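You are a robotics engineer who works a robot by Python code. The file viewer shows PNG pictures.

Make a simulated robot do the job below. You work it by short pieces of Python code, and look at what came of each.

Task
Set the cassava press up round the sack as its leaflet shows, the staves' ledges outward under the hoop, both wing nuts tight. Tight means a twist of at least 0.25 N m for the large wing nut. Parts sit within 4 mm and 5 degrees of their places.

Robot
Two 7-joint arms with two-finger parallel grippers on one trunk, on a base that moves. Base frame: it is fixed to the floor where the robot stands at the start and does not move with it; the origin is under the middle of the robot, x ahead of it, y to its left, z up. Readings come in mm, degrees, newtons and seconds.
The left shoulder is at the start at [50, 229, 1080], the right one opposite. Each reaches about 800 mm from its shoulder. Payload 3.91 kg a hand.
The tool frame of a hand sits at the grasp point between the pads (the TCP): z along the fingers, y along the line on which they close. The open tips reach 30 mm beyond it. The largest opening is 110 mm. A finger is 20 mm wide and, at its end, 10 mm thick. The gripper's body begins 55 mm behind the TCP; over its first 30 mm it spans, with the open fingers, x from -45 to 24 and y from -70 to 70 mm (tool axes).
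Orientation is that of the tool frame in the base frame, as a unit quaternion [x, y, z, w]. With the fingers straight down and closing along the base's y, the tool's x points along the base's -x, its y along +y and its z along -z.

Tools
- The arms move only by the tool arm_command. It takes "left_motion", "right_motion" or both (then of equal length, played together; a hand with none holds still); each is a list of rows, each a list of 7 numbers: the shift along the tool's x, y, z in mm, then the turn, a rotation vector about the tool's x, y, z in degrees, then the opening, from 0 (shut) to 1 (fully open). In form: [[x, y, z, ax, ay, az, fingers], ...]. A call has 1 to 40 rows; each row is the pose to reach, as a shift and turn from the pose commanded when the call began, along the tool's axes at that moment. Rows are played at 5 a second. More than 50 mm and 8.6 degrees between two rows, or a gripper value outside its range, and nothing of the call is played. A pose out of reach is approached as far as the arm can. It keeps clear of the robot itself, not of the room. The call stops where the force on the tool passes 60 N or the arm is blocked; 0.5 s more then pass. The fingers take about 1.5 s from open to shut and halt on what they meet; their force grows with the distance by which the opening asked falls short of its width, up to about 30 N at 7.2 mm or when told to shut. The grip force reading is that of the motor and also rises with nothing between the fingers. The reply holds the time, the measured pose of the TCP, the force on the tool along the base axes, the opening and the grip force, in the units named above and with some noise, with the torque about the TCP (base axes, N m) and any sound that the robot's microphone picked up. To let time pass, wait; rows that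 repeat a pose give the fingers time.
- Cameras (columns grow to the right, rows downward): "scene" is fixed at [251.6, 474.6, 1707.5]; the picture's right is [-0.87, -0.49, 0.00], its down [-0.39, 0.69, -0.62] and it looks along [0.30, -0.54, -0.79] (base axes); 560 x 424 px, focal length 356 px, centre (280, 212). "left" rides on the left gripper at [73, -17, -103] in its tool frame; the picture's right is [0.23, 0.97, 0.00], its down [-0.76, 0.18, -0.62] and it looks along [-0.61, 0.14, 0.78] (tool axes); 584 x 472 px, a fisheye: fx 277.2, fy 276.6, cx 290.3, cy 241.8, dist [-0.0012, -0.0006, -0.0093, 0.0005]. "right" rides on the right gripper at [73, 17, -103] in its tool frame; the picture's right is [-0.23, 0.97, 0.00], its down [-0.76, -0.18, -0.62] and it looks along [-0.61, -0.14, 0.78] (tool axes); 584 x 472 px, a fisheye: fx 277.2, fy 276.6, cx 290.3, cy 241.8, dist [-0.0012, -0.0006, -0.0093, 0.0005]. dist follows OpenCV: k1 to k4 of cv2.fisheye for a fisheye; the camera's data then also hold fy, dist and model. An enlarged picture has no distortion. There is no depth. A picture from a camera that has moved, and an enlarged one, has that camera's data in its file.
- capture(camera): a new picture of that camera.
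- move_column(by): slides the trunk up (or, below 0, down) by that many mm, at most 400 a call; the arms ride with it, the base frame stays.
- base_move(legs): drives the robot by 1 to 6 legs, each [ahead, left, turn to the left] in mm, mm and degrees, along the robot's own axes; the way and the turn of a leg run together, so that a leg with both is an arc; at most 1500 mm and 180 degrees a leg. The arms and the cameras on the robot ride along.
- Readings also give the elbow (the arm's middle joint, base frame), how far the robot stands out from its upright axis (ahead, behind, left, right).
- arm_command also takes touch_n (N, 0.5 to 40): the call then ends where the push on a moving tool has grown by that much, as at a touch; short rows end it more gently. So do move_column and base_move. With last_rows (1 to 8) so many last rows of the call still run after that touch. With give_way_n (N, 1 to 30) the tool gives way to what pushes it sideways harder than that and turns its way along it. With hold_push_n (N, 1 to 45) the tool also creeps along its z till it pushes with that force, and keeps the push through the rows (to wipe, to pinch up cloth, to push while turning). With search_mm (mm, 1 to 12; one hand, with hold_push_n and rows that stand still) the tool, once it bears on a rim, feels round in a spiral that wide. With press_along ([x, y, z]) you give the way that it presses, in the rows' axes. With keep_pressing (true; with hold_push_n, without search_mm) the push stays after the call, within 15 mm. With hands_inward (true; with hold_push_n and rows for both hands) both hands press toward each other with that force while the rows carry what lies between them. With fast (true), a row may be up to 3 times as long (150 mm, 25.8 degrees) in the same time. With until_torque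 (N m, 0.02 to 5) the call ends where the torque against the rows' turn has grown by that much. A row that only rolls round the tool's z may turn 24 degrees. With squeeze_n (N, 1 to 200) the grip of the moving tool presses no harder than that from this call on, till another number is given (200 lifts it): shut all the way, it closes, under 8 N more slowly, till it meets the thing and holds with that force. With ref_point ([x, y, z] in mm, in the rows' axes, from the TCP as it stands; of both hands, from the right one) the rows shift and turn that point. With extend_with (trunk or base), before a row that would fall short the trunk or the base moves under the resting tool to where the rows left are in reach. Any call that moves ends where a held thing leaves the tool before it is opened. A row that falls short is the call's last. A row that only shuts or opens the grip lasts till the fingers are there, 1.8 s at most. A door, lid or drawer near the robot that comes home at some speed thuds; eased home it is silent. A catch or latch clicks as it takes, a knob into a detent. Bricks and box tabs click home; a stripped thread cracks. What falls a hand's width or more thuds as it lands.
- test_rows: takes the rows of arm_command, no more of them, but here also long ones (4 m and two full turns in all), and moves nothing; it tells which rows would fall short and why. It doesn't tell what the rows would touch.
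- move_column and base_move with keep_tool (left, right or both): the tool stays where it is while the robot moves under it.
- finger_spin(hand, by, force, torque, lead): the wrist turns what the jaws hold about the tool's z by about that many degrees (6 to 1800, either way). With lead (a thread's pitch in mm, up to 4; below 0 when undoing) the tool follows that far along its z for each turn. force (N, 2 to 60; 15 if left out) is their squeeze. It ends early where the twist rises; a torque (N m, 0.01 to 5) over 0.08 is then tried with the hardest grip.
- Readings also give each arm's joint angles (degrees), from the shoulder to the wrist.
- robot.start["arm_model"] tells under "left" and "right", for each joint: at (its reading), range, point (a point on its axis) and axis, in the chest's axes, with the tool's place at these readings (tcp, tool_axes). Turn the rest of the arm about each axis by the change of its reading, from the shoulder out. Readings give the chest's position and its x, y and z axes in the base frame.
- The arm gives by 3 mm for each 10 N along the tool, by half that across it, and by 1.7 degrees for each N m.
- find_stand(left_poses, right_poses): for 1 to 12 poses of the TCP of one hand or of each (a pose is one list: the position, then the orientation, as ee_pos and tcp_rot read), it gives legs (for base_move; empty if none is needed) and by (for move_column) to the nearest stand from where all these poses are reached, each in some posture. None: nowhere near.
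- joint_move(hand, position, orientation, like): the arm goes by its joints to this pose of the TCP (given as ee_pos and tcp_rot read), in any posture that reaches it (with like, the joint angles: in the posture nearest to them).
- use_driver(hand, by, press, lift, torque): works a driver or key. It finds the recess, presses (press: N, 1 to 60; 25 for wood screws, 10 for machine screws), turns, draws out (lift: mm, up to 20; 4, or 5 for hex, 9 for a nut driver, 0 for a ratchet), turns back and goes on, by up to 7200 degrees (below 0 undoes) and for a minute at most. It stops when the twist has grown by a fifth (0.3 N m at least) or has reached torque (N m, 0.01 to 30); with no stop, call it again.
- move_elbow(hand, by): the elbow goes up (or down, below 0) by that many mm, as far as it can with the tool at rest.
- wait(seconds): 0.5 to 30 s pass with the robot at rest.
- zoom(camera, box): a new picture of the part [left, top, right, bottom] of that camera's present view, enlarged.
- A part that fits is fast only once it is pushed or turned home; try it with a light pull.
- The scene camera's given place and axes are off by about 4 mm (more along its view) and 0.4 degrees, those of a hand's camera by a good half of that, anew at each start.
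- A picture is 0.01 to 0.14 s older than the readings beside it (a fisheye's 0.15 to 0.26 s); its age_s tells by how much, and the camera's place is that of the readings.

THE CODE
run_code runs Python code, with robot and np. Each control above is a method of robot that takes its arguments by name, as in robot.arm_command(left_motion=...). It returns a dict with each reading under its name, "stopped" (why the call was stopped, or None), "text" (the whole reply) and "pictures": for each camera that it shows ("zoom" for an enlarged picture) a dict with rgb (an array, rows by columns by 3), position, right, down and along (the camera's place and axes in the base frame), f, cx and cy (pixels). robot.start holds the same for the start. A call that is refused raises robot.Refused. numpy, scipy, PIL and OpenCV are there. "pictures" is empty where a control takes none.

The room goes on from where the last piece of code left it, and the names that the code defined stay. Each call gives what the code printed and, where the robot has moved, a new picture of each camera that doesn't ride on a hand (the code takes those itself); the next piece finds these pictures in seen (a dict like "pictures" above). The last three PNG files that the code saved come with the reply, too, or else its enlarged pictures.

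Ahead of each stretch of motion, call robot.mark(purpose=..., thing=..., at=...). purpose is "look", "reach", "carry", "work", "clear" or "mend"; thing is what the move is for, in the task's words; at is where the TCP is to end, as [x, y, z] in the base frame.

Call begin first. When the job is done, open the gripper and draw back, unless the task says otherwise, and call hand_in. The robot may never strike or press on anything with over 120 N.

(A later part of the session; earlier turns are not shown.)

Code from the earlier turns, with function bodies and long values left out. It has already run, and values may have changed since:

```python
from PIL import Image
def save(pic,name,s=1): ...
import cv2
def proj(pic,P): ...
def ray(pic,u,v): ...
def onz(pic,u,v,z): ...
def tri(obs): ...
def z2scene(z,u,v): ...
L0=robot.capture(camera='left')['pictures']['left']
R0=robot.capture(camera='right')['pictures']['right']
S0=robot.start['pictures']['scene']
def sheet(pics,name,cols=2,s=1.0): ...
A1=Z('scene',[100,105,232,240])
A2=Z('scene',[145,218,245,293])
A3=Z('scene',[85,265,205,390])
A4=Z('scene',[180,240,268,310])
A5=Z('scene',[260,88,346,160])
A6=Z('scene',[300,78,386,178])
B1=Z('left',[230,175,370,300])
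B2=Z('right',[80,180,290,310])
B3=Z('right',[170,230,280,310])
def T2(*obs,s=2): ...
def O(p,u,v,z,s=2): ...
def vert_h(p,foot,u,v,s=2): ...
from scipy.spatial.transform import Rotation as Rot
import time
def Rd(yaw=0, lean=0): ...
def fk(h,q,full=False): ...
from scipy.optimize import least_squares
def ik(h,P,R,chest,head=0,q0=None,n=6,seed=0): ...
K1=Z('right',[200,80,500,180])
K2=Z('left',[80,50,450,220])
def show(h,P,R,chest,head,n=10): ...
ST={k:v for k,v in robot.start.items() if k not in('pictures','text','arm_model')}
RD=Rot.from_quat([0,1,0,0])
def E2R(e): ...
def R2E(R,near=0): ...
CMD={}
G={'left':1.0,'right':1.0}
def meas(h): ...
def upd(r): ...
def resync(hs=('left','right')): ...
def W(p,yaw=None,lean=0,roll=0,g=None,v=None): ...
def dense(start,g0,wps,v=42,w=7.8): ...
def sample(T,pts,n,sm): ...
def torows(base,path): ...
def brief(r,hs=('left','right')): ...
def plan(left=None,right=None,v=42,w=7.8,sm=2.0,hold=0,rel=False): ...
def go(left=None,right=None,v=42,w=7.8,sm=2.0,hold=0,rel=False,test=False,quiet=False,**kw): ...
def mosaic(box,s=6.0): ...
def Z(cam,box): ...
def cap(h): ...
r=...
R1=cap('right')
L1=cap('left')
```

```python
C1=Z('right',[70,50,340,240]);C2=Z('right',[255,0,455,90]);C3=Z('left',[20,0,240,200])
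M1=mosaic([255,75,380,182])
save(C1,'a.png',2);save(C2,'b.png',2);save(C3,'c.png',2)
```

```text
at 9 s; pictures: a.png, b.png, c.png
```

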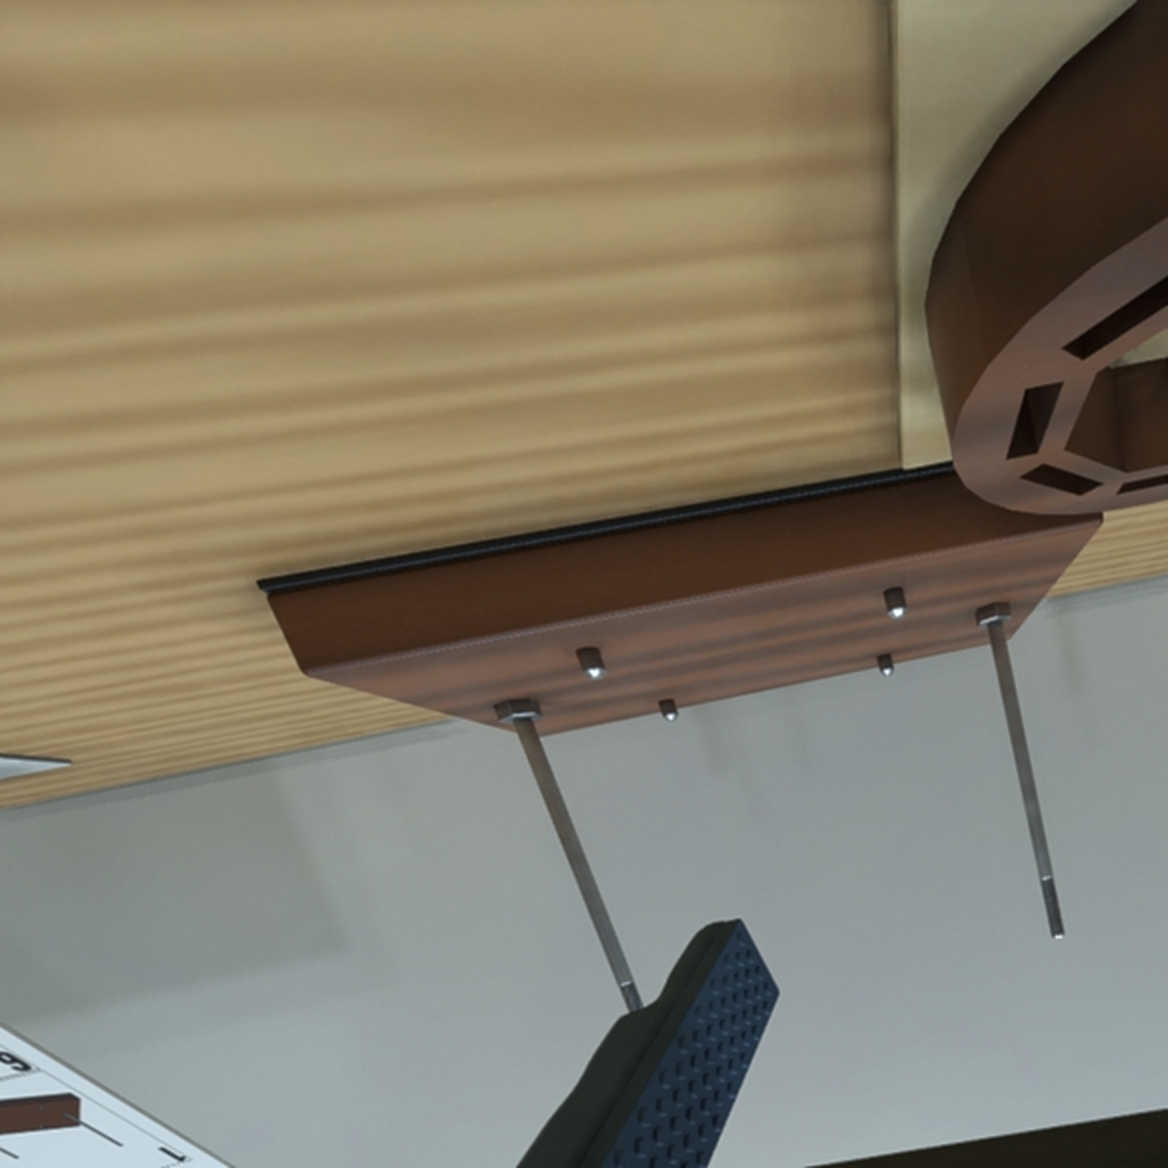

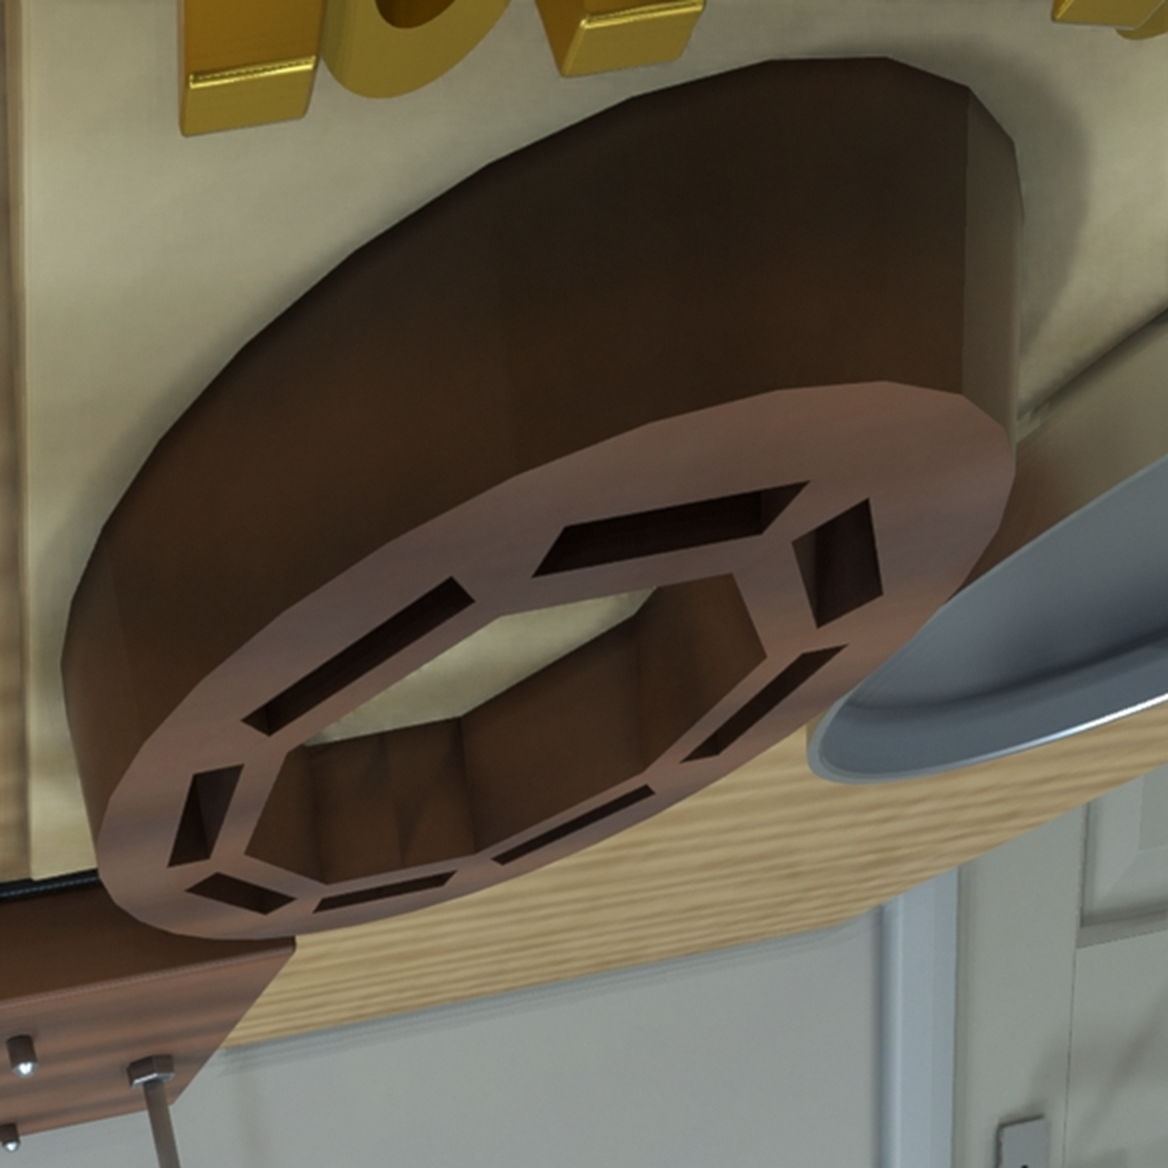

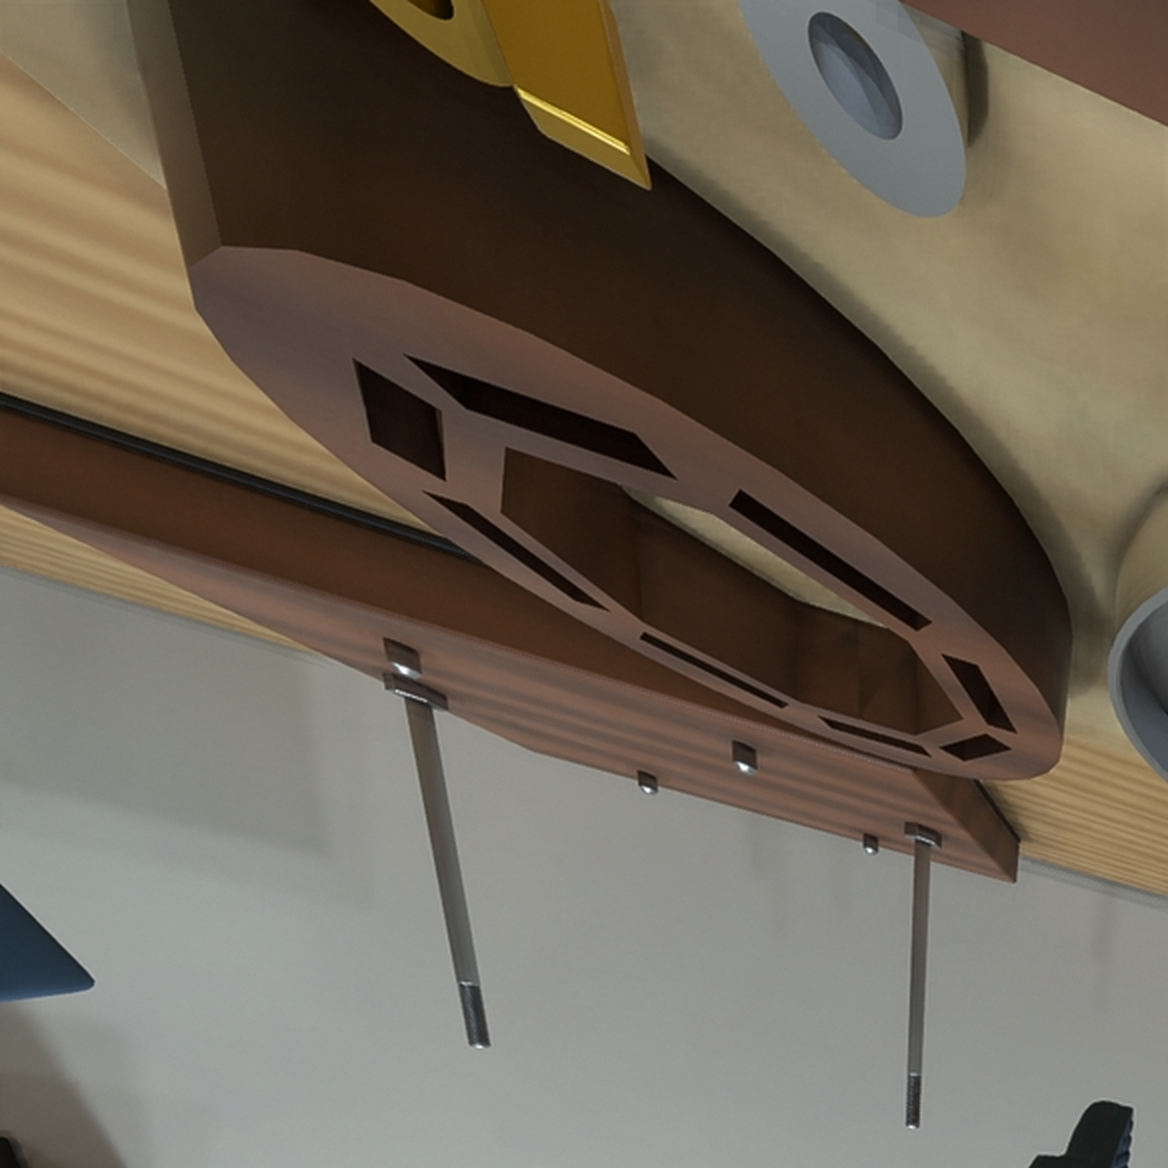

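```python
OBS=[]
def add(pic,d,s=2,sig=1.0):
    for n,(u,v) in d.items(): OBS.append((n,pic,u/s,v/s,sig))
add(A2,{'s180op':(709,411),'s180om':(615,530),'s180ip':(680,395),'s180im':(583,513),'s225op':(702,232),'s225om':(724,355),'s225ip':(662,238),'s225im':(686,365),
 's270op':(548,132),'s270om':(666,190),'s270ip':(524,158),'s270im':(646,218),'s315op':(336,159),'s315om':(486,126),'s315ip':(338,190),'s315im':(490,154),
 's90im':(231,503),'s90ip':(354,569),'s90om':(204,533),'s90op':(331,601),'s135im':(390,573),'s135ip':(553,535),'s135om':(394,608),'s135op':(556,568)})
add(B1,{'s180op':(440,866),'s180om':(624,895),'s180ip':(431,898),'s180im':(613,928),'s225om':(364,876),'s225im':(390,904),'s225op':(214,946),'s135op':(687,927),'s135ip':(645,944),'s135om':(772,1028),'s135im':(735,1046),
 'w1':(375,409),'w2':(962,722),'n1':(296,599),'n2':(732,697),'bh1':(654,510),'bc1':(502,582),'bc2':(557,385),'bc2b':(555,318)})
add(A4,{'w1':(791,286),'w2':(269,662),'n1':(661,166),'n2':(416,460),'bh1':(657,432),'bc1':(631,307),'bc2':(801,393),'bc2b':(809,441)})
add(C2,{'s180op':(565,526),'s180om':(808,481),'s180im':(763,533),'s180ip':(532,577),'s225om':(453,577),'s225im':(476,600),'s225op':(242,720),'s225ip':(268,736),
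 's135op':(869,498),'s135ip':(793,541),'s135om':(883,595),'s135im':(818,627),'s270om':(194,774),'s270im':(243,764),'s270op':(168,866),'s270ip':(209,859),
 's90op':(848,644),'s90ip':(806,653),'s90om':(716,757),'s90im':(682,762),'s315om':(186,890),'s315im':(218,872),'s315op':(266,915),'s315ip':(295,899)})
add(C3,{'s180op':(404,354),'s180om':(638,431),'s180im':(678,479),'s180ip':(467,409),'s225om':(353,358),'s225im':(441,410),'s225op':(371,441),'s225ip':(445,481),
 's135op':(740,489),'s135ip':(729,507),'s135om':(918,611),'s135im':(931,630),'s90op':(976,665),'s90ip':(942,654),'s90om':(1017,733),'s90im':(986,723),
 'rodR0':(479,1046),'rodL0':(913,1128),'bBL':(1016,881),'w2':(856,76)})
add(A1,{'rodR0':(656,52),'rodL0':(241,372),'bFR':(920,380),'bBL':(187,613)})
add(C1,{'rodL0':(1058,937),'bFR':(303,672)})
add(K1,{'k1':(143,760),'k2':(743,646),'w1':(969,842),'n1':(946,910),'bh1':(1097,833),'f1':(765,50),'bh2':(0,0)}); OBS.pop()
add(K2,{'k1':(188,558),'k2':(713,710),'f1':(890,334),'bh2':(1063,960)})
add(A3,{'bh2':(726,673)})
add(A6,{'tr2':(490,833),'boss':(420,641)});add(B2,{'tr2':(1003,340),'boss':(894,535)})
ZFIX={'f1':0.0}
CAL={'scene':np.zeros(6),'left':np.zeros(6),'right':np.zeros(6)}
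def camR(p): return np.stack([p['right'],p['down'],p['along']],1)
def corr(p,c=None,nz=None):
    c=CAL[p['cam']] if c is None else c
    if nz is not None: c=c+nz
    U,_,Vt=np.linalg.svd(camR(p));R=U@Vt;q=dict(p)
    q['position']=np.array(p['position'])+R@c[:3]
    R2=R@Rot.from_rotvec(np.radians(c[3:])).as_matrix()
    q['right'],q['down'],q['along']=R2[:,0],R2[:,1],R2[:,2];return q
def BA(verbose=True):
    global PTS
    cnt={}
    for o in OBS: cnt[o[0]]=cnt.get(o[0],0)+1
    obs=[o for o in OBS if cnt[o[0]]>1]
    names=sorted({o[0] for o in obs});ni={n:i for i,n in enumerate(names)}
    keys=[]
    def key(p):
        if p['cam']=='scene': return None
        for i,(c,pos,al) in enumerate(keys):
            if c==p['cam'] and np.linalg.norm(pos-p['position'])<0.05: return i
        keys.append((p['cam'],np.array(p['position']),0));return len(keys)-1
    pics={}
    for o in obs: pics.setdefault(id(o[1]),(o[1],key(o[1]),[]))[2].append(o)
    P0=np.array([tri([(corr(o[1]),o[2],o[3]) for o in obs if o[0]==n])[0] for n in names])
    cams=['scene','left','right'];nk=len(keys)
    sg={'scene':np.array([3,3,6,.3,.3,.3]),'left':np.array([1.6,1.6,2.5,.17,.17,.17])};sg['right']=sg['left']
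    sn=np.array([.35,.35,.35,.04,.04,.04])
    def f(x,det=False):
        C={c:x[6*i:6*i+6] for i,c in enumerate(cams)};N=x[18:18+6*nk].reshape(-1,6);P=x[18+6*nk:].reshape(-1,3)
        res=[];D=[]
        for p,k,oo in pics.values():
            q=corr(p,C[p['cam']],None if k is None else N[k])
            e=proj(q,P[[ni[o[0]] for o in oo]])-np.array([[o[2],o[3]] for o in oo])
            res.append((e/np.array([o[4] for o in oo])[:,None]/0.7).ravel())
            if det: D+=[(o[0],p['cam'],ee) for o,ee in zip(oo,e)]
        res+=[C[c]/sg[c] for c in cams]+[(N/sn).ravel()]+[np.array([(P[ni[n]][2]-z)/1.0 for n,z in ZFIX.items() if n in ni])]
        return D if det else np.concatenate(res)
    x0=np.r_[np.concatenate([CAL[c] for c in cams]),np.zeros(6*nk),P0.ravel()]
    r=least_squares(f,x0,loss='soft_l1',f_scale=2.0,x_scale='jac',max_nfev=30)
    for i,c in enumerate(cams): CAL[c]=r.x[6*i:6*i+6]
    PTS=dict(zip(names,r.x[18+6*nk:].reshape(-1,3)))
    cov=np.linalg.inv(r.jac.T@r.jac);sd=np.sqrt(np.diag(cov))
    if verbose:
        for i,c in enumerate(cams): print(c,np.round(CAL[c],2).tolist(),'+-',np.round(sd[6*i:6*i+6],2).tolist())
        print('nuis',np.round(r.x[18:18+6*nk].reshape(-1,6),2).tolist())
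        D=f(r.x,True);print('rms',np.sqrt(np.mean([d[2]**2 for d in D])),[(d[0],d[1],d[2].round(1).tolist()) for d in D if np.abs(d[2]).max()>1.5])
t=time.time();BA();print(time.time()-t)
for n,p in PTS.items(): print(n,p)
```

```text
scene [2.44, -1.7, -0.26, 0.08, 0.05, 0.17] +- [2.41, 2.55, 2.59, 0.13, 0.14, 0.09]
left [1.63, -0.78, 0.33, -0.06, 0.19, 0.05] +- [1.34, 0.81, 0.71, 0.12, 0.08, 0.09]
right [-0.33, 1.6, 1.01, 0.13, 0.02, 0.08] +- [1.25, 1.01, 0.93, 0.12, 0.09, 0.09]
nuis [[0.15, 0.05, 0.04, -0.01, 0.0, 0.0], [0.04, 0.06, 0.01, -0.0, 0.01, -0.0], [-0.07, -0.09, -0.03, 0.01, 0.01, 0.0], [-0.06, 0.01, 0.01, 0.01, -0.01, 0.01]]
rms 0.6565073260989995 [('s135im', 'scene', [-1.5, 1.0]), ('s135om', 'scene', [3.0, -0.4]), ('s135om', 'left', [4.5, 3.6]), ('s135im', 'left', [-5.8, -0.1])]
3.1827969551086426
bBL [1108.1  103.2  814. ]
bFR [ 874.  -223.7  814.2]
bc1 [625.6  99.1 812.2]
bc2 [578.4  98.4 812.2]
bc2b [578.2  98.5 788.6]
bh1 [601.5 123.6 812.7]
bh2 [599.5 393.6 812.6]
boss [ 579.3 -460.9  813.4]
f1 [146.1 252.8  -0.1]
k1 [ 559.3 -499.6  426.1]
k2 [583.5  95.3 433.4]
n1 [643.9  60.5 806. ]
n2 [649.2 154.3 805.6]
rodL0 [ 996.3   75.3 1017.2]
rodR0 [ 982.5 -194.5 1017.1]
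s135im [739.8 181.3 819.8]
s135ip [710.5 151.7 820.5]
s135om [730.7 187.1 820.6]
s135op [703.2 159.1 820.4]
s180im [707.3 143.4 820.4]
s180ip [707.6 102.7 820.4]
s180om [697.3 143.3 819.9]
s180op [697.3 102.5 820.3]
s225im [711.2  94.5 820.3]
s225ip [740.4  65.5 820.4]
s225om [703.6  87.  820.6]
s225op [732.3  58.6 820.8]
s270im [748.2  62.3 820.7]
s270ip [788.9  62.7 820.7]
s270om [749.1  52.2 820.4]
s270op [788.7  52.5 820.5]
s315im [797.5  66.5 820.7]
s315ip [826.7  95.2 820.2]
s315om [804.5  59.4 820.7]
s315op [833.2  88.  820.7]
s90im [787.2 184.6 820.7]
s90ip [747.2 184.7 820.7]
s90om [788.  194.7 820.6]
s90op [747.  194.3 820.6]
tr2 [ 513.6 -393.6  789. ]
w1 [602.3  68.2 795.4]
w2 [652.6 208.6 795.7]
at 9 s; pictures: none, as the robot has not moved
```

```python
robot.mark(purpose='reach',thing='press base (its two rods)',at=[903,79,950])
r=upd(robot.base_move(legs=[[255,-185,-3]]));resync();brief(r)
print(ST['robot x, y, heading'],ST['chest position'],ST['left_elbow'],ST['right_elbow'])
D1=Z('left',[150,0,430,280]);D2=Z('right',[150,0,430,280])
R2=cap('right');L2=cap('left')
sheet([L2,R2],'a.png',2,1.3);save(D1,'b.png',2);save(D2,'c.png',2)
```

```text
t 16.0 stopped: stopped in leg 1: the robot was blocked (the scanner: something stands in the base's way); the commanded pose is now the measured one
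  left [864.2 108.7 949.5  -1.3  70.1  -0.4] F [-0.3  0.4 -0.2] T [0.03, 0.0, 0.01] w 60.4 gf 0.0 q [72, 58, -87, 99, 6, -43, 84]
  right [ 859.4 -187.   950.5   10.2   70.     0.4] F [ 0.3 -0.2 -0.6] T [-0.02, -0.01, 0.0] w 110.0 gf 0.1 q [65, 17, -77, 86, 3, -56, 72]
  >> stops so far: 1 | stopped in leg 1: the robot was blocked (the scanner: something stands in the base's way); the commanded pose is now the measured one
[220.1, -164.7, -2.6] [218.2, -162.4, 1129.0] [462.6, 307.0, 1071.8] [534.3, -480.0, 1004.1]
at 16 s; pictures: scene, a.png, b.png, c.png
```

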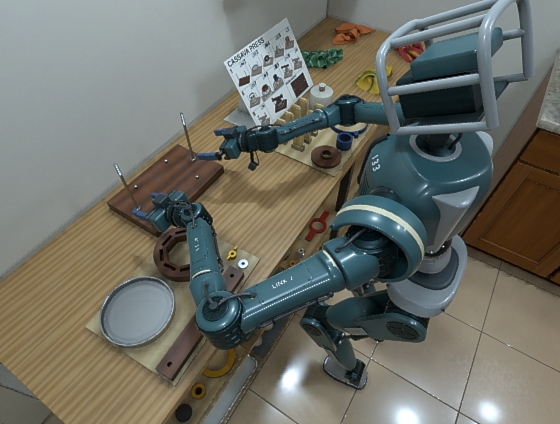

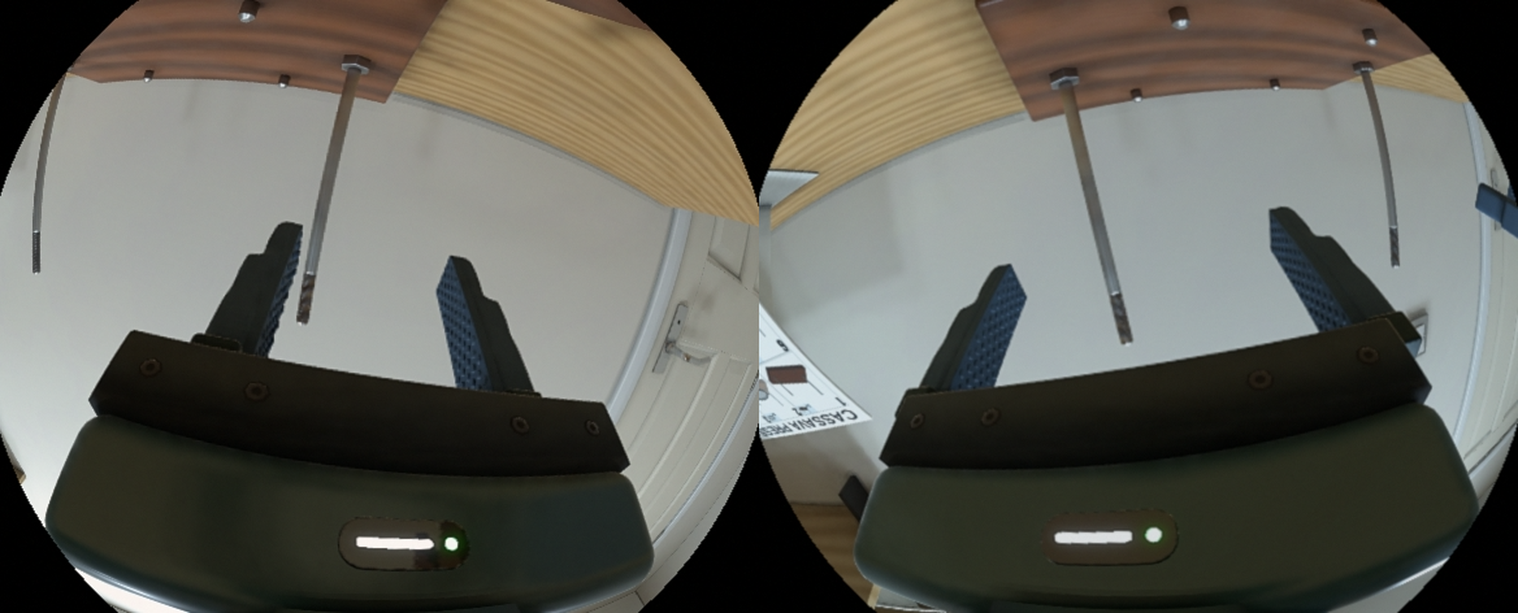

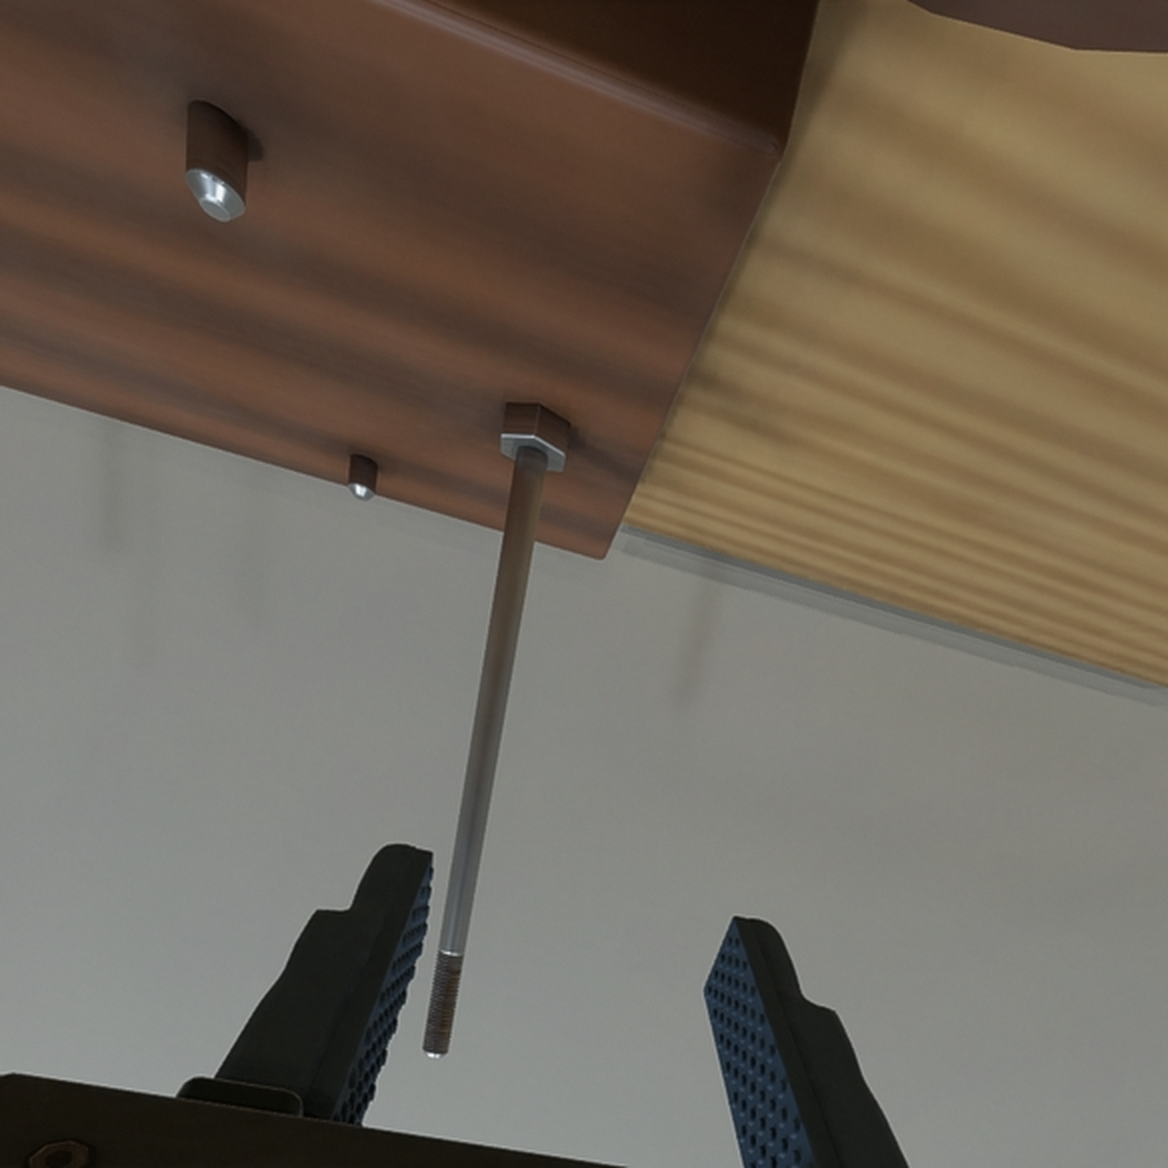

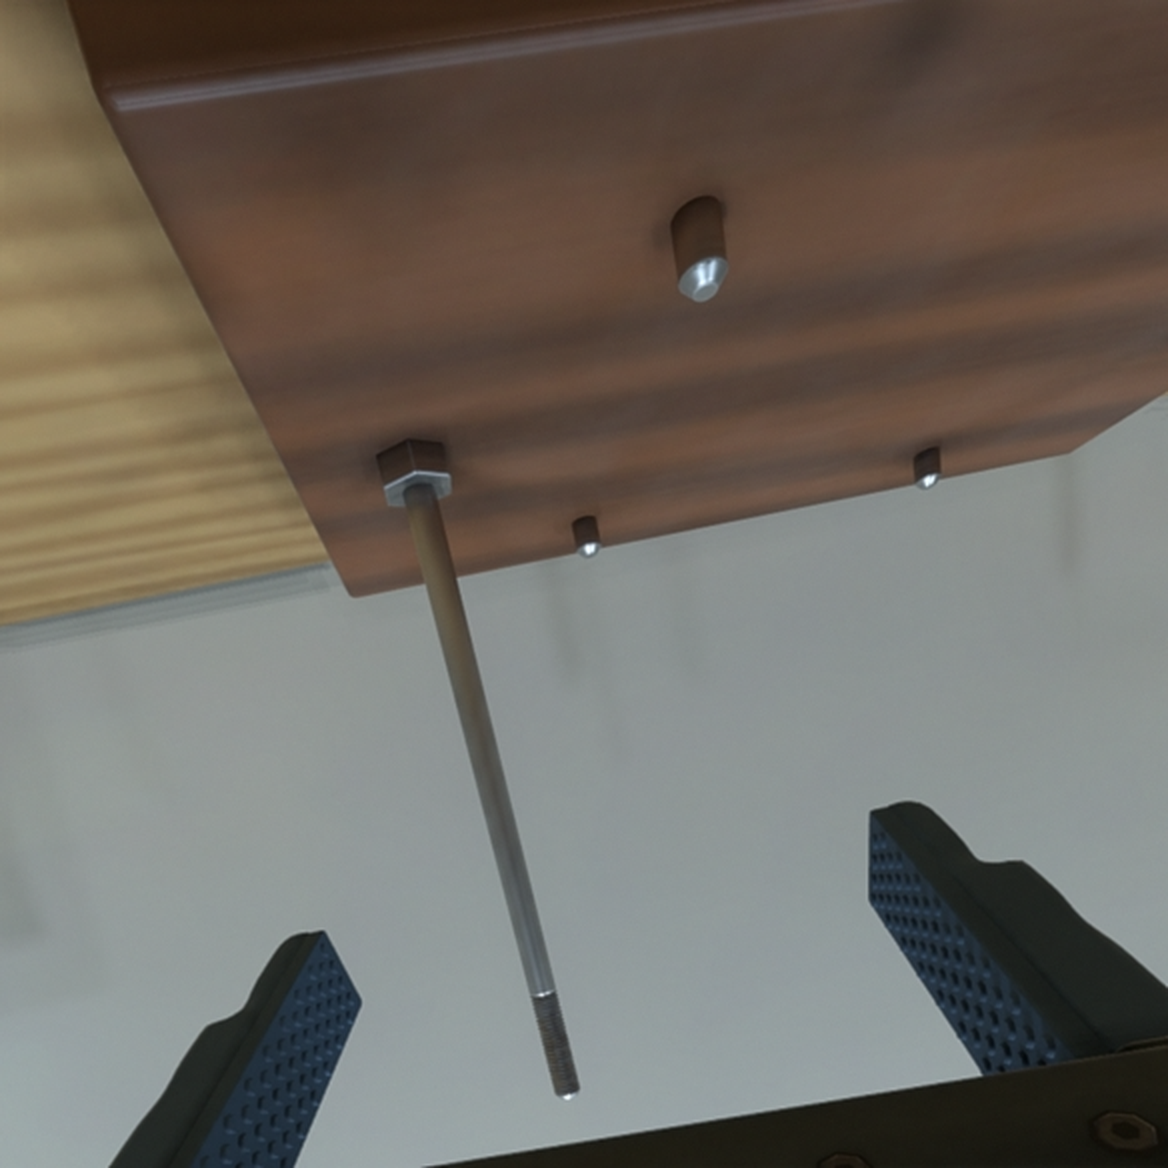

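```python
def tool2w(tcp,p): return tcp[:3]+E2R(tcp[3:6]).apply(p)
def w2tool(tcp,P): return E2R(tcp[3:6]).inv().apply(np.asarray(P)-tcp[:3])
for p,w_,obs in((D1,60.4,{(10,-1):(432,853),(10,1):(735,917),(-10,1):(705,991)}),(D2,110,{(10,-1):(325,932),(-10,-1):(362,1002),(10,1):(870,812),(-10,1):(869,900)})):
    q=corr(p)
    print(w2tool(p['tcp'],p['position']))
    for (x,s),(u,v) in obs.items():
        o=w2tool(p['tcp'],q['position']);d=E2R(p['tcp'][3:]).inv().apply(ray(q,u/2,v/2))
        print((x,s*w_/2),2*proj(q,tool2w(p['tcp'],[x,s*w_/2,30])),(u,v),'at z30',o+d*(30-o[2])/d[2],'at y',o+d*(s*w_/2-o[1])/d[1])
add(D1,{'rodL0':(435,1054),'bBL':(604,559),'pFL':(219,212),'pBL':(361,497),'nutL':(533,453)})
add(D2,{'rodR0':(567,1096),'bBL':(1072,452),'pFR':(702,292),'pBR':(588,553),'pBL':(927,486),'nutR':(419,490)})
add(A1,{'pBR':(559,347),'pFR':(755,446),'pFL':(569,619),'pBL':(369,507),'nutR':(729,334),'nutL':(377,644)},sig=1.5)
add(C1,{'pFR':(596,676),'pFL':(897,614),'pBR':(671,718),'pBL':(887,673)},sig=1.5)
OBS[:]=[o for o in OBS if not(o[0] in('s135om','s135im') and o[1] is B1)]
BA()
for n in('rodL0','rodR0','nutL','nutR','pFL','pFR','pBL','pBR','bBL','bFR','w1','s180op'): print(n,PTS[n])
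```

```text
[  73.4  -16.1 -103.9]
(10, -30.2) [430.7 844.9] (432, 853) at z30 [  8.4 -29.8  30. ] at y [  6.6 -30.2  33.6]
(10, 30.2) [720.9 906.9] (735, 917) at z30 [ 8.4 33.9 30. ] at y [13.5 30.2 19.7]
(-10, 30.2) [690.4 983.7] (705, 991) at z30 [-11.2  34.1  30. ] at y [-4.4 30.2 19.4]
[  73.8   16.  -102.8]
(10, -55.0) [329.9 929.4] (325, 932) at z30 [  9.7 -56.3  30. ] at y [ 10.8 -55.   27.6]
(-10, -55.0) [ 368.7 1003.7] (362, 1002) at z30 [ -9.2 -56.3  30. ] at y [ -7.7 -55.   27.6]
(10, 55.0) [862.3 813.3] (870, 812) at z30 [ 9.9 56.4 30. ] at y [12.1 55.  25.4]
(-10, 55.0) [861.8 904.9] (869, 900) at z30 [-9.2 56.4 30. ] at y [-6.3 55.  25.3]
scene [4.5, -1.62, -2.06, 0.08, -0.03, 0.16] +- [2.33, 2.34, 2.22, 0.12, 0.13, 0.08]
left [1.46, -1.16, -0.32, -0.04, 0.2, 0.04] +- [1.28, 0.78, 0.7, 0.1, 0.07, 0.08]
right [-0.06, 1.68, 0.74, 0.18, -0.02, 0.04] +- [1.2, 0.96, 0.8, 0.1, 0.07, 0.09]
nuis [[0.19, 0.04, 0.01, -0.01, 0.01, -0.01], [-0.18, -0.02, -0.08, 0.01, -0.0, -0.01], [0.2, -0.03, 0.21, 0.0, 0.02, 0.02], [-0.09, 0.06, 0.03, 0.01, -0.01, 0.01], [-0.35, -0.06, -0.23, 0.01, -0.02, -0.01], [0.28, 0.03, 0.06, -0.0, 0.02, 0.0]]
rms 0.6098487684557223 [('s135im', 'scene', [-1.6, 0.9]), ('s135om', 'scene', [4.7, -1.1]), ('s135om', 'left', [2.9, 2.7]), ('s135im', 'left', [-5.6, -0.0])]
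rodL0 [ 997.7   75.  1016.5]
rodR0 [ 984.4 -196.5 1016.7]
nutL [1001.1   74.4  821.3]
nutR [ 986.2 -196.1  821.6]
pFL [924.5  15.5 825.4]
pFR [ 915.8 -129.8  826.1]
pBL [1068.6    7.7  825.9]
pBR [1061.1 -137.7  825.1]
bBL [1109.2  103.3  813.5]
bFR [ 874.9 -224.9  813.4]
w1 [601.8  68.1 795.1]
s180op [697.1 102.4 819.8]
at 16 s; pictures: none, as the robot has not moved
```

```python
for i in range(5):
    r=robot.capture(camera='left');p=r['pictures']['left'];print(p['position'],np.round(p['along'],4).tolist(),[k for k in r if k not in('pictures','text')][:4],r['text'][:80])
    time.sleep(0.1)
for p in (L0,L1,L2,D1,R0,R1,R2,D2):
    if 'tcp' not in p:
        h=p['cam'];p['tcp']=np.r_[robot.start[h+'_ee_pos'],R2E(Rot.from_quat(robot.start[h+'_tcp_rot']))]
    print(p['cam'],w2tool(p['tcp'],p['position']),np.round(E2R(p['tcp'][3:]).inv().as_matrix()@camR(p),4).T.tolist())
```

```text
[741.1  96.  916. ] [0.9449, 0.1172, 0.3058] ['stopped', 'taken'] taken
[741.1  96.  916. ] [0.9449, 0.1172, 0.3058] ['stopped', 'taken'] taken
[741.1  96.  916. ] [0.9449, 0.1172, 0.3058] ['stopped', 'taken'] taken
[741.1  96.  916. ] [0.9449, 0.1172, 0.3058] ['stopped', 'taken'] taken
[741.1  96.  916. ] [0.9449, 0.1172, 0.3058] ['stopped', 'taken'] taken
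left [  73.   -17.7 -101.8] [[0.2276, 0.9737, 0.001], [-0.7615, 0.1787, -0.6229], [-0.6068, 0.1411, 0.7822]]
left [  73.8  -15.9 -104. ] [[0.2269, 0.9739, 0.0008], [-0.7608, 0.1777, -0.6243], [-0.6081, 0.141, 0.7812]]
left [  73.4  -16.1 -103.9] [[0.2275, 0.9738, -0.0013], [-0.76, 0.1766, -0.6255], [-0.6089, 0.1433, 0.7803]]
left [  73.4  -16.1 -103.9] [[0.2275, 0.9738, -0.0013], [-0.76, 0.1766, -0.6255], [-0.6089, 0.1433, 0.7803]]
right [  72.6   16.4 -102.3] [[-0.2255, 0.9743, 0.0008], [-0.7611, -0.1756, -0.6244], [-0.6083, -0.1413, 0.7811]]
right [  73.    16.5 -103.2] [[-0.2246, 0.9744, -0.0013], [-0.7628, -0.1766, -0.622], [-0.6064, -0.1388, 0.7829]]
right [  73.8   16.  -102.8] [[-0.2283, 0.9736, 0.0003], [-0.7624, -0.1786, -0.6219], [-0.6054, -0.1422, 0.783]]
right [  73.8   16.  -102.8] [[-0.2283, 0.9736, 0.0003], [-0.7624, -0.1786, -0.6219], [-0.6054, -0.1422, 0.783]]
at 16 s; pictures: none, as the robot has not moved
```

```python
def orth(M):
    U,_,Vt=np.linalg.svd(M);return U@Vt
MOUNT={'left':(np.array([73.2,-16.6,-103.]),orth(np.array([[0.227,0.974,0],[-0.7613,0.1773,-0.6236],[-0.6075,0.1414,0.7816]]).T)),
       'right':(np.array([73.2,16.6,-103.]),orth(np.array([[-0.227,0.974,0],[-0.7613,-0.1773,-0.6236],[-0.6075,-0.1414,0.7816]]).T))}
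def intool(p):
    q=dict(p);t,R=MOUNT[p['cam']];q['position']=t;q['right'],q['down'],q['along']=R.T;return q
def avgpose(p):
    if p['cam']=='scene' or p.get('avg'): return p
    t,R=MOUNT[p['cam']];Rt=E2R(p['tcp'][3:]).as_matrix()
    p['position']=.5*(np.array(p['position'])+p['tcp'][:3]+Rt@t)
    Rm=orth(.65*camR(p)+.35*Rt@R);p['right'],p['down'],p['along']=Rm.T;p['avg']=True;return p
for p in (B1,K2): p['tcp']=L0['tcp']
for p in (B2,B3,K1): p['tcp']=R0['tcp']
for p in (B1,K2,B2,B3,K1,C1,C2,C3,D1,D2): avgpose(p)
_Z=Z;_cap=cap
def Z(cam,box): return avgpose(_Z(cam,box))
def cap(h): return avgpose(_cap(h))
_Z.__name__='_Z'
F1=Z('left',[190,155,260,225]);F2=Z('left',[315,180,385,250]);F3=Z('right',[155,185,225,255]);F4=Z('right',[370,145,440,215])
sheet([F1,F2,F3,F4],'a.png',2,1)
```

```text
at 16 s; pictures: a.png
```

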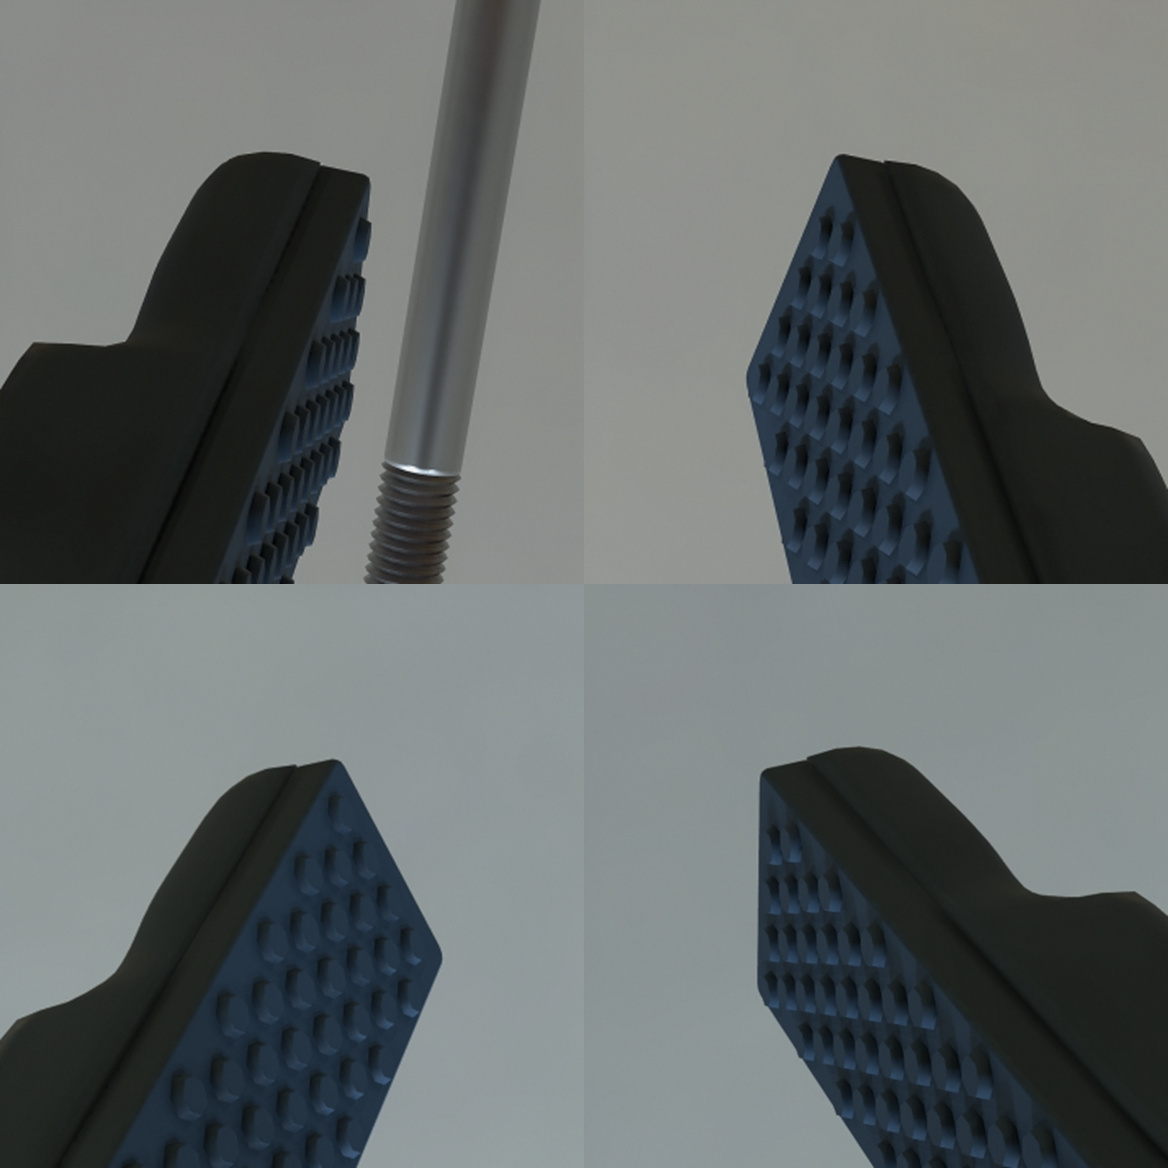

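```python
FOBS=[(intool(F1),60.4,1,-1,371,176),(intool(F2),60.4,1,1,254,153),(intool(F2),60.4,-1,1,162,381),
      (intool(F3),110,1,-1,340,174),(intool(F3),110,-1,-1,443,374),(intool(F4),110,1,1,178,185),(intool(F4),110,-1,1,173,409)]
OBS[:]=[o for o in OBS if o[0] not in('s135om','s135im')]
FG=np.array([10,1.,30.])
def BA(verbose=True):
    global PTS,FG
    cnt={}
    for o in OBS: cnt[o[0]]=cnt.get(o[0],0)+1
    obs=[o for o in OBS if cnt[o[0]]>1]
    names=sorted({o[0] for o in obs});ni={n:i for i,n in enumerate(names)}
    keys=[]
    def key(p):
        if p['cam']=='scene': return None
        for i,(c,pos) in enumerate(keys):
            if c==p['cam'] and np.linalg.norm(pos-p['position'])<0.05: return i
        keys.append((p['cam'],np.array(p['position'])));return len(keys)-1
    pics={}
    for o in obs: pics.setdefault(id(o[1]),(o[1],key(o[1]),[]))[2].append(o)
    P0=np.array([tri([(corr(o[1]),o[2],o[3]) for o in obs if o[0]==n])[0] for n in names])
    cams=['scene','left','right'];nk=len(keys)
    sg={'scene':np.array([3,3,6,.3,.3,.3]),'left':np.array([1.6,1.6,2.5,.17,.17,.17])};sg['right']=sg['left']
    sn=np.array([.35,.35,.35,.05,.05,.05])
    def f(x,det=False):
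        C={c:x[6*i:6*i+6] for i,c in enumerate(cams)};fg=x[18:21];N=x[21:21+6*nk].reshape(-1,6);P=x[21+6*nk:].reshape(-1,3)
        res=[];D=[]
        for p,k,oo in pics.values():
            q=corr(p,C[p['cam']],None if k is None else N[k])
            e=proj(q,P[[ni[o[0]] for o in oo]])-np.array([[o[2],o[3]] for o in oo])
            res.append((e/np.array([o[4] for o in oo])[:,None]/0.7).ravel())
            if det: D+=[(o[0],p['cam'],ee) for o,ee in zip(oo,e)]
        for p,w_,sx,sy,u,v in FOBS:
            e=(proj(corr(p,C[p['cam']]),[sx*fg[0],sy*(w_/2+fg[1]),fg[2]])-[u,v])*150/p['f']
            res.append(e/0.2)
            if det: D.append(('finger',p['cam'],e*5))
        res+=[(fg-[10,1,30])/[.5,.6,.5]]+[C[c]/sg[c] for c in cams]+[(N/sn).ravel()]+[np.array([(P[ni[n]][2]-z)/1.0 for n,z in ZFIX.items() if n in ni])]
        return D if det else np.concatenate(res)
    x0=np.r_[np.concatenate([CAL[c] for c in cams]),FG,np.zeros(6*nk),P0.ravel()]
    r=least_squares(f,x0,loss='soft_l1',f_scale=2.0,x_scale='jac',max_nfev=20)
    for i,c in enumerate(cams): CAL[c]=r.x[6*i:6*i+6]
    FG=r.x[18:21]
    PTS=dict(zip(names,r.x[21+6*nk:].reshape(-1,3)))
    cov=np.linalg.inv(r.jac.T@r.jac);sd=np.sqrt(np.diag(cov))
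    if verbose:
        for i,c in enumerate(cams): print(c,np.round(CAL[c],2).tolist(),'+-',np.round(sd[6*i:6*i+6],2).tolist())
        print('finger',FG.round(2).tolist(),'nuis max',np.abs(r.x[21:21+6*nk].reshape(-1,6)).max(0).round(2).tolist())
        D=f(r.x,True);print('rms',np.sqrt(np.mean([d[2]**2 for d in D])),[(d[0],d[1],d[2].round(1).tolist()) for d in D if np.abs(d[2]).max()>1.5])
BA()
for n in('rodL0','rodR0','nutL','nutR','pFL','pFR','pBL','pBR','bBL','bFR','w1','s180op','tr2','bc2b'): print(n,PTS[n])
rodL=(PTS['rodL0']+PTS['nutL'])[:2]/2;rodR=(PTS['rodR0']+PTS['nutR'])[:2]/2
def rodgrip(rod,yaw,z,lean=70,deep=12):
    return np.r_[rod,z]-E2R([yaw,lean,0]).apply([0,0,deep])
gL=rodgrip(rodL,-1,925);gR=rodgrip(rodR,14,925)
print(gL,gR)
go(left=[W(gL-[60,0,-8],-1,70,g=.4),W(gL,-1,70,g=.4)],right=[W(gR-[58,14,-8],14,70,g=.5),W(gR,14,70,g=.4)],test=True)
```

```text
scene [4.13, -2.62, -0.96, 0.05, -0.03, 0.25] +- [2.27, 2.28, 1.83, 0.11, 0.13, 0.07]
left [0.89, -1.38, 0.15, -0.08, 0.11, 0.07] +- [0.22, 0.42, 0.61, 0.1, 0.06, 0.07]
right [-1.06, 1.25, 1.38, 0.13, -0.02, 0.11] +- [0.23, 0.4, 0.49, 0.1, 0.07, 0.06]
finger [9.87, 1.05, 29.72] nuis max [0.29, 0.13, 0.17, 0.01, 0.03, 0.02]
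rms 0.30796729686718227 []
rodL0 [ 998.3   73.8 1016.6]
rodR0 [ 984.5 -197.3 1016.5]
nutL [1001.7   73.4  821.6]
nutR [ 986.1 -196.6  822.1]
pFL [925.1  14.7 825.7]
pFR [ 916.3 -130.5  826.3]
pBL [1068.7    6.7  826.3]
pBR [1061.1 -138.4  825.6]
bBL [1109.5  102.2  814. ]
bFR [ 875.4 -225.5  813.1]
w1 [602.7  67.5 794.9]
s180op [698.  101.7 819.9]
tr2 [ 513.6 -394.9  787.9]
bc2b [578.7  97.9 788.1]
[988.7  73.8 929.1] [ 974.4 -199.7  929.1]
7 rows: every row is in reach
at 16 s; pictures: scene
```

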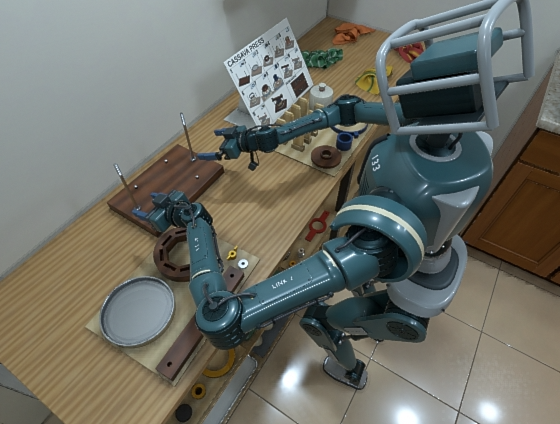

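```python
rodL=np.array([998.7,73.8]);rodR=np.array([984.8,-197.1])
gL=rodgrip(rodL,-1,925);gR=rodgrip(rodR,14,925)
robot.mark(purpose='reach',thing='press base (its two rods)',at=gL.round(0).tolist())
go(left=[W(gL-[62,0,-6],-1,70,g=.4),W(gL,-1,70,g=.35,v=25)],right=[W(gR-[58,14,-6],14,70,g=.6),W(gR,14,70,g=.35,v=25)],v=30)
E1=Z('left',[190,60,400,270]);E2=Z('right',[190,60,400,270])
def draw(p,pts,name=None,s=2,col=(255,0,0),lines=()):
    q=corr(p);im=cv2.resize(p['rgb'],None,fx=s,fy=s,interpolation=cv2.INTER_CUBIC)
    for P in pts:
        u,v=proj(q,P)*s-.5;cv2.drawMarker(im,(int(round(u)),int(round(v))),col,cv2.MARKER_CROSS,9,1)
    for L in lines:
        uv=((proj(q,np.array(L))*s-.5)*16).round().astype(np.int32);cv2.polylines(im,[uv],False,col,1,cv2.LINE_AA,4)
    if name: Image.fromarray(im).save(name)
    return im
sheet([draw(E1,[],s=1,lines=[[np.r_[rodL,830],np.r_[rodL,950]]]),draw(E2,[],s=1,lines=[[np.r_[rodR,830],np.r_[rodR,950]]])],'a.png')
print(w2tool(meas('left'),np.r_[rodL,925]),w2tool(meas('right'),np.r_[rodR,925]),ST['chest position'])
```

```text
t 18.2 stopped: None
  left [987.5  75.9 931.2  -0.2  70.2  -0.7] F [ 0.3 -0.9 -0.3] T [-0.03, -0.01, -0.02] w 39.2 gf 0.0 q [75, 33, -88, 60, 12, -29, 79]
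  right [ 974.4 -199.8  930.1   13.4   69.9    0.4] F [-0.1  0.6  0.1] T [0.0, 0.01, 0.0] w 38.2 gf 0.0 q [71, 4, -78, 45, 13, -27, 62]
  >> left joints allow a turn about the tool's z of: [310.0, -230.0] | right joints allow a turn about the tool's z of: [180.0, -300.0] | stops so far: 1
[ 2.  -1.9 12.7] [ 1.1  0.1 11.8] [219.1, -162.5, 1130.0]
at 18 s; pictures: scene, a.png
```

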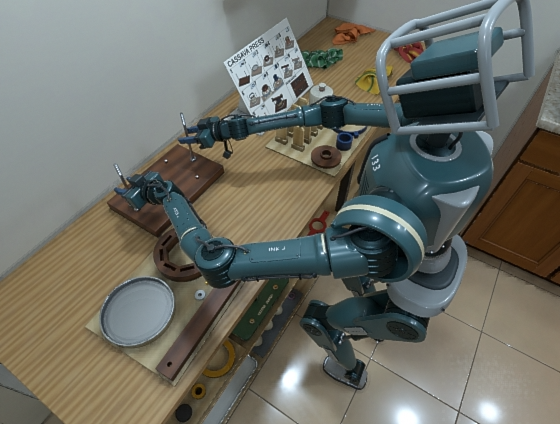

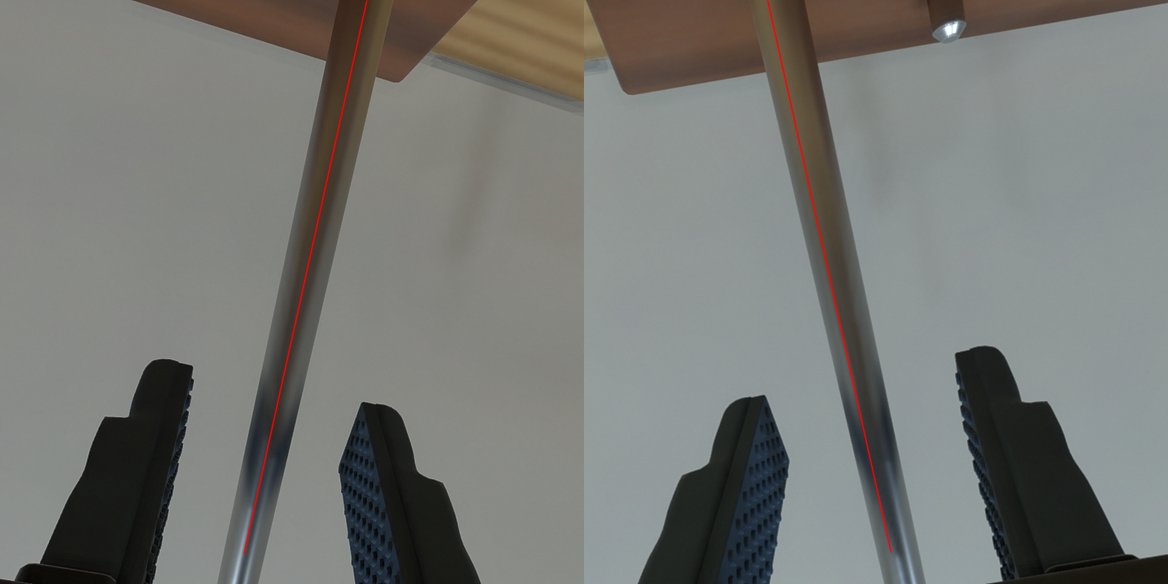

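```python
robot.mark(purpose='reach',thing='press base (its two rods)',at=gL.round(0).tolist())
a=CMD['left'].copy();b=CMD['right'].copy()
a[:3]+=[1,-2.2,0];b[:3]+=[-.2,1.0,0]
go(left=[W(a[:3],*a[3:],g=0)],right=[W(b[:3],*b[3:],g=0)],sm=1,hold=3)
GRIP0={h:meas(h) for h in('left','right')}
robot.mark(purpose='carry',thing='press base',at=(a[:3]+[0,0,14]).round(0).tolist())
go(left=[W(a[:3]+[0,0,14],*a[3:])],right=[W(b[:3]+[0,0,14],*b[3:])],v=4,sm=1,hold=2,touch_n=24)
save(Z('scene',[95,100,245,245]),'a.png',1.5)
```

```text
t 20.5 stopped: None
  left [988.6  73.4 930.3  -0.8  70.    0.1] F [-3.6  3.2  0.5] T [-0.03, -0.17, 0.02] w 9.6 gf 29.8 q [75, 33, -88, 60, 12, -29, 79]
  right [ 973.8 -199.2  930.    13.6   70.1   -0. ] F [ 2.7 -1.1  1.2] T [0.03, -0.19, -0.05] w 9.1 gf 29.7 q [71, 4, -78, 45, 12, -27, 63]
  >> left joints allow a turn about the tool's z of: [310.0, -230.0] | right joints allow a turn about the tool's z of: [180.0, -300.0] | stops so far: 1
t 22.3 stopped: None
  left [990.3  73.7 932.1  -1.1  69.1   0.2] F [  0.    2.9 -22. ] T [0.02, 0.2, 0.03] w 9.6 gf 30.4 q [76, 33, -89, 61, 15, -30, 76]
  right [ 976.2 -199.6  931.6   13.1   68.8    0.2] F [ -1.2  -3.  -21.5] T [-0.07, 0.25, -0.14] w 9.1 gf 29.7 q [72, 4, -78, 46, 15, -29, 61]
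  >> left joints allow a turn about the tool's z of: [310.0, -220.0] | right joints allow a turn about the tool's z of: [180.0, -300.0] | stops so far: 1
at 22 s; pictures: scene, a.png
```

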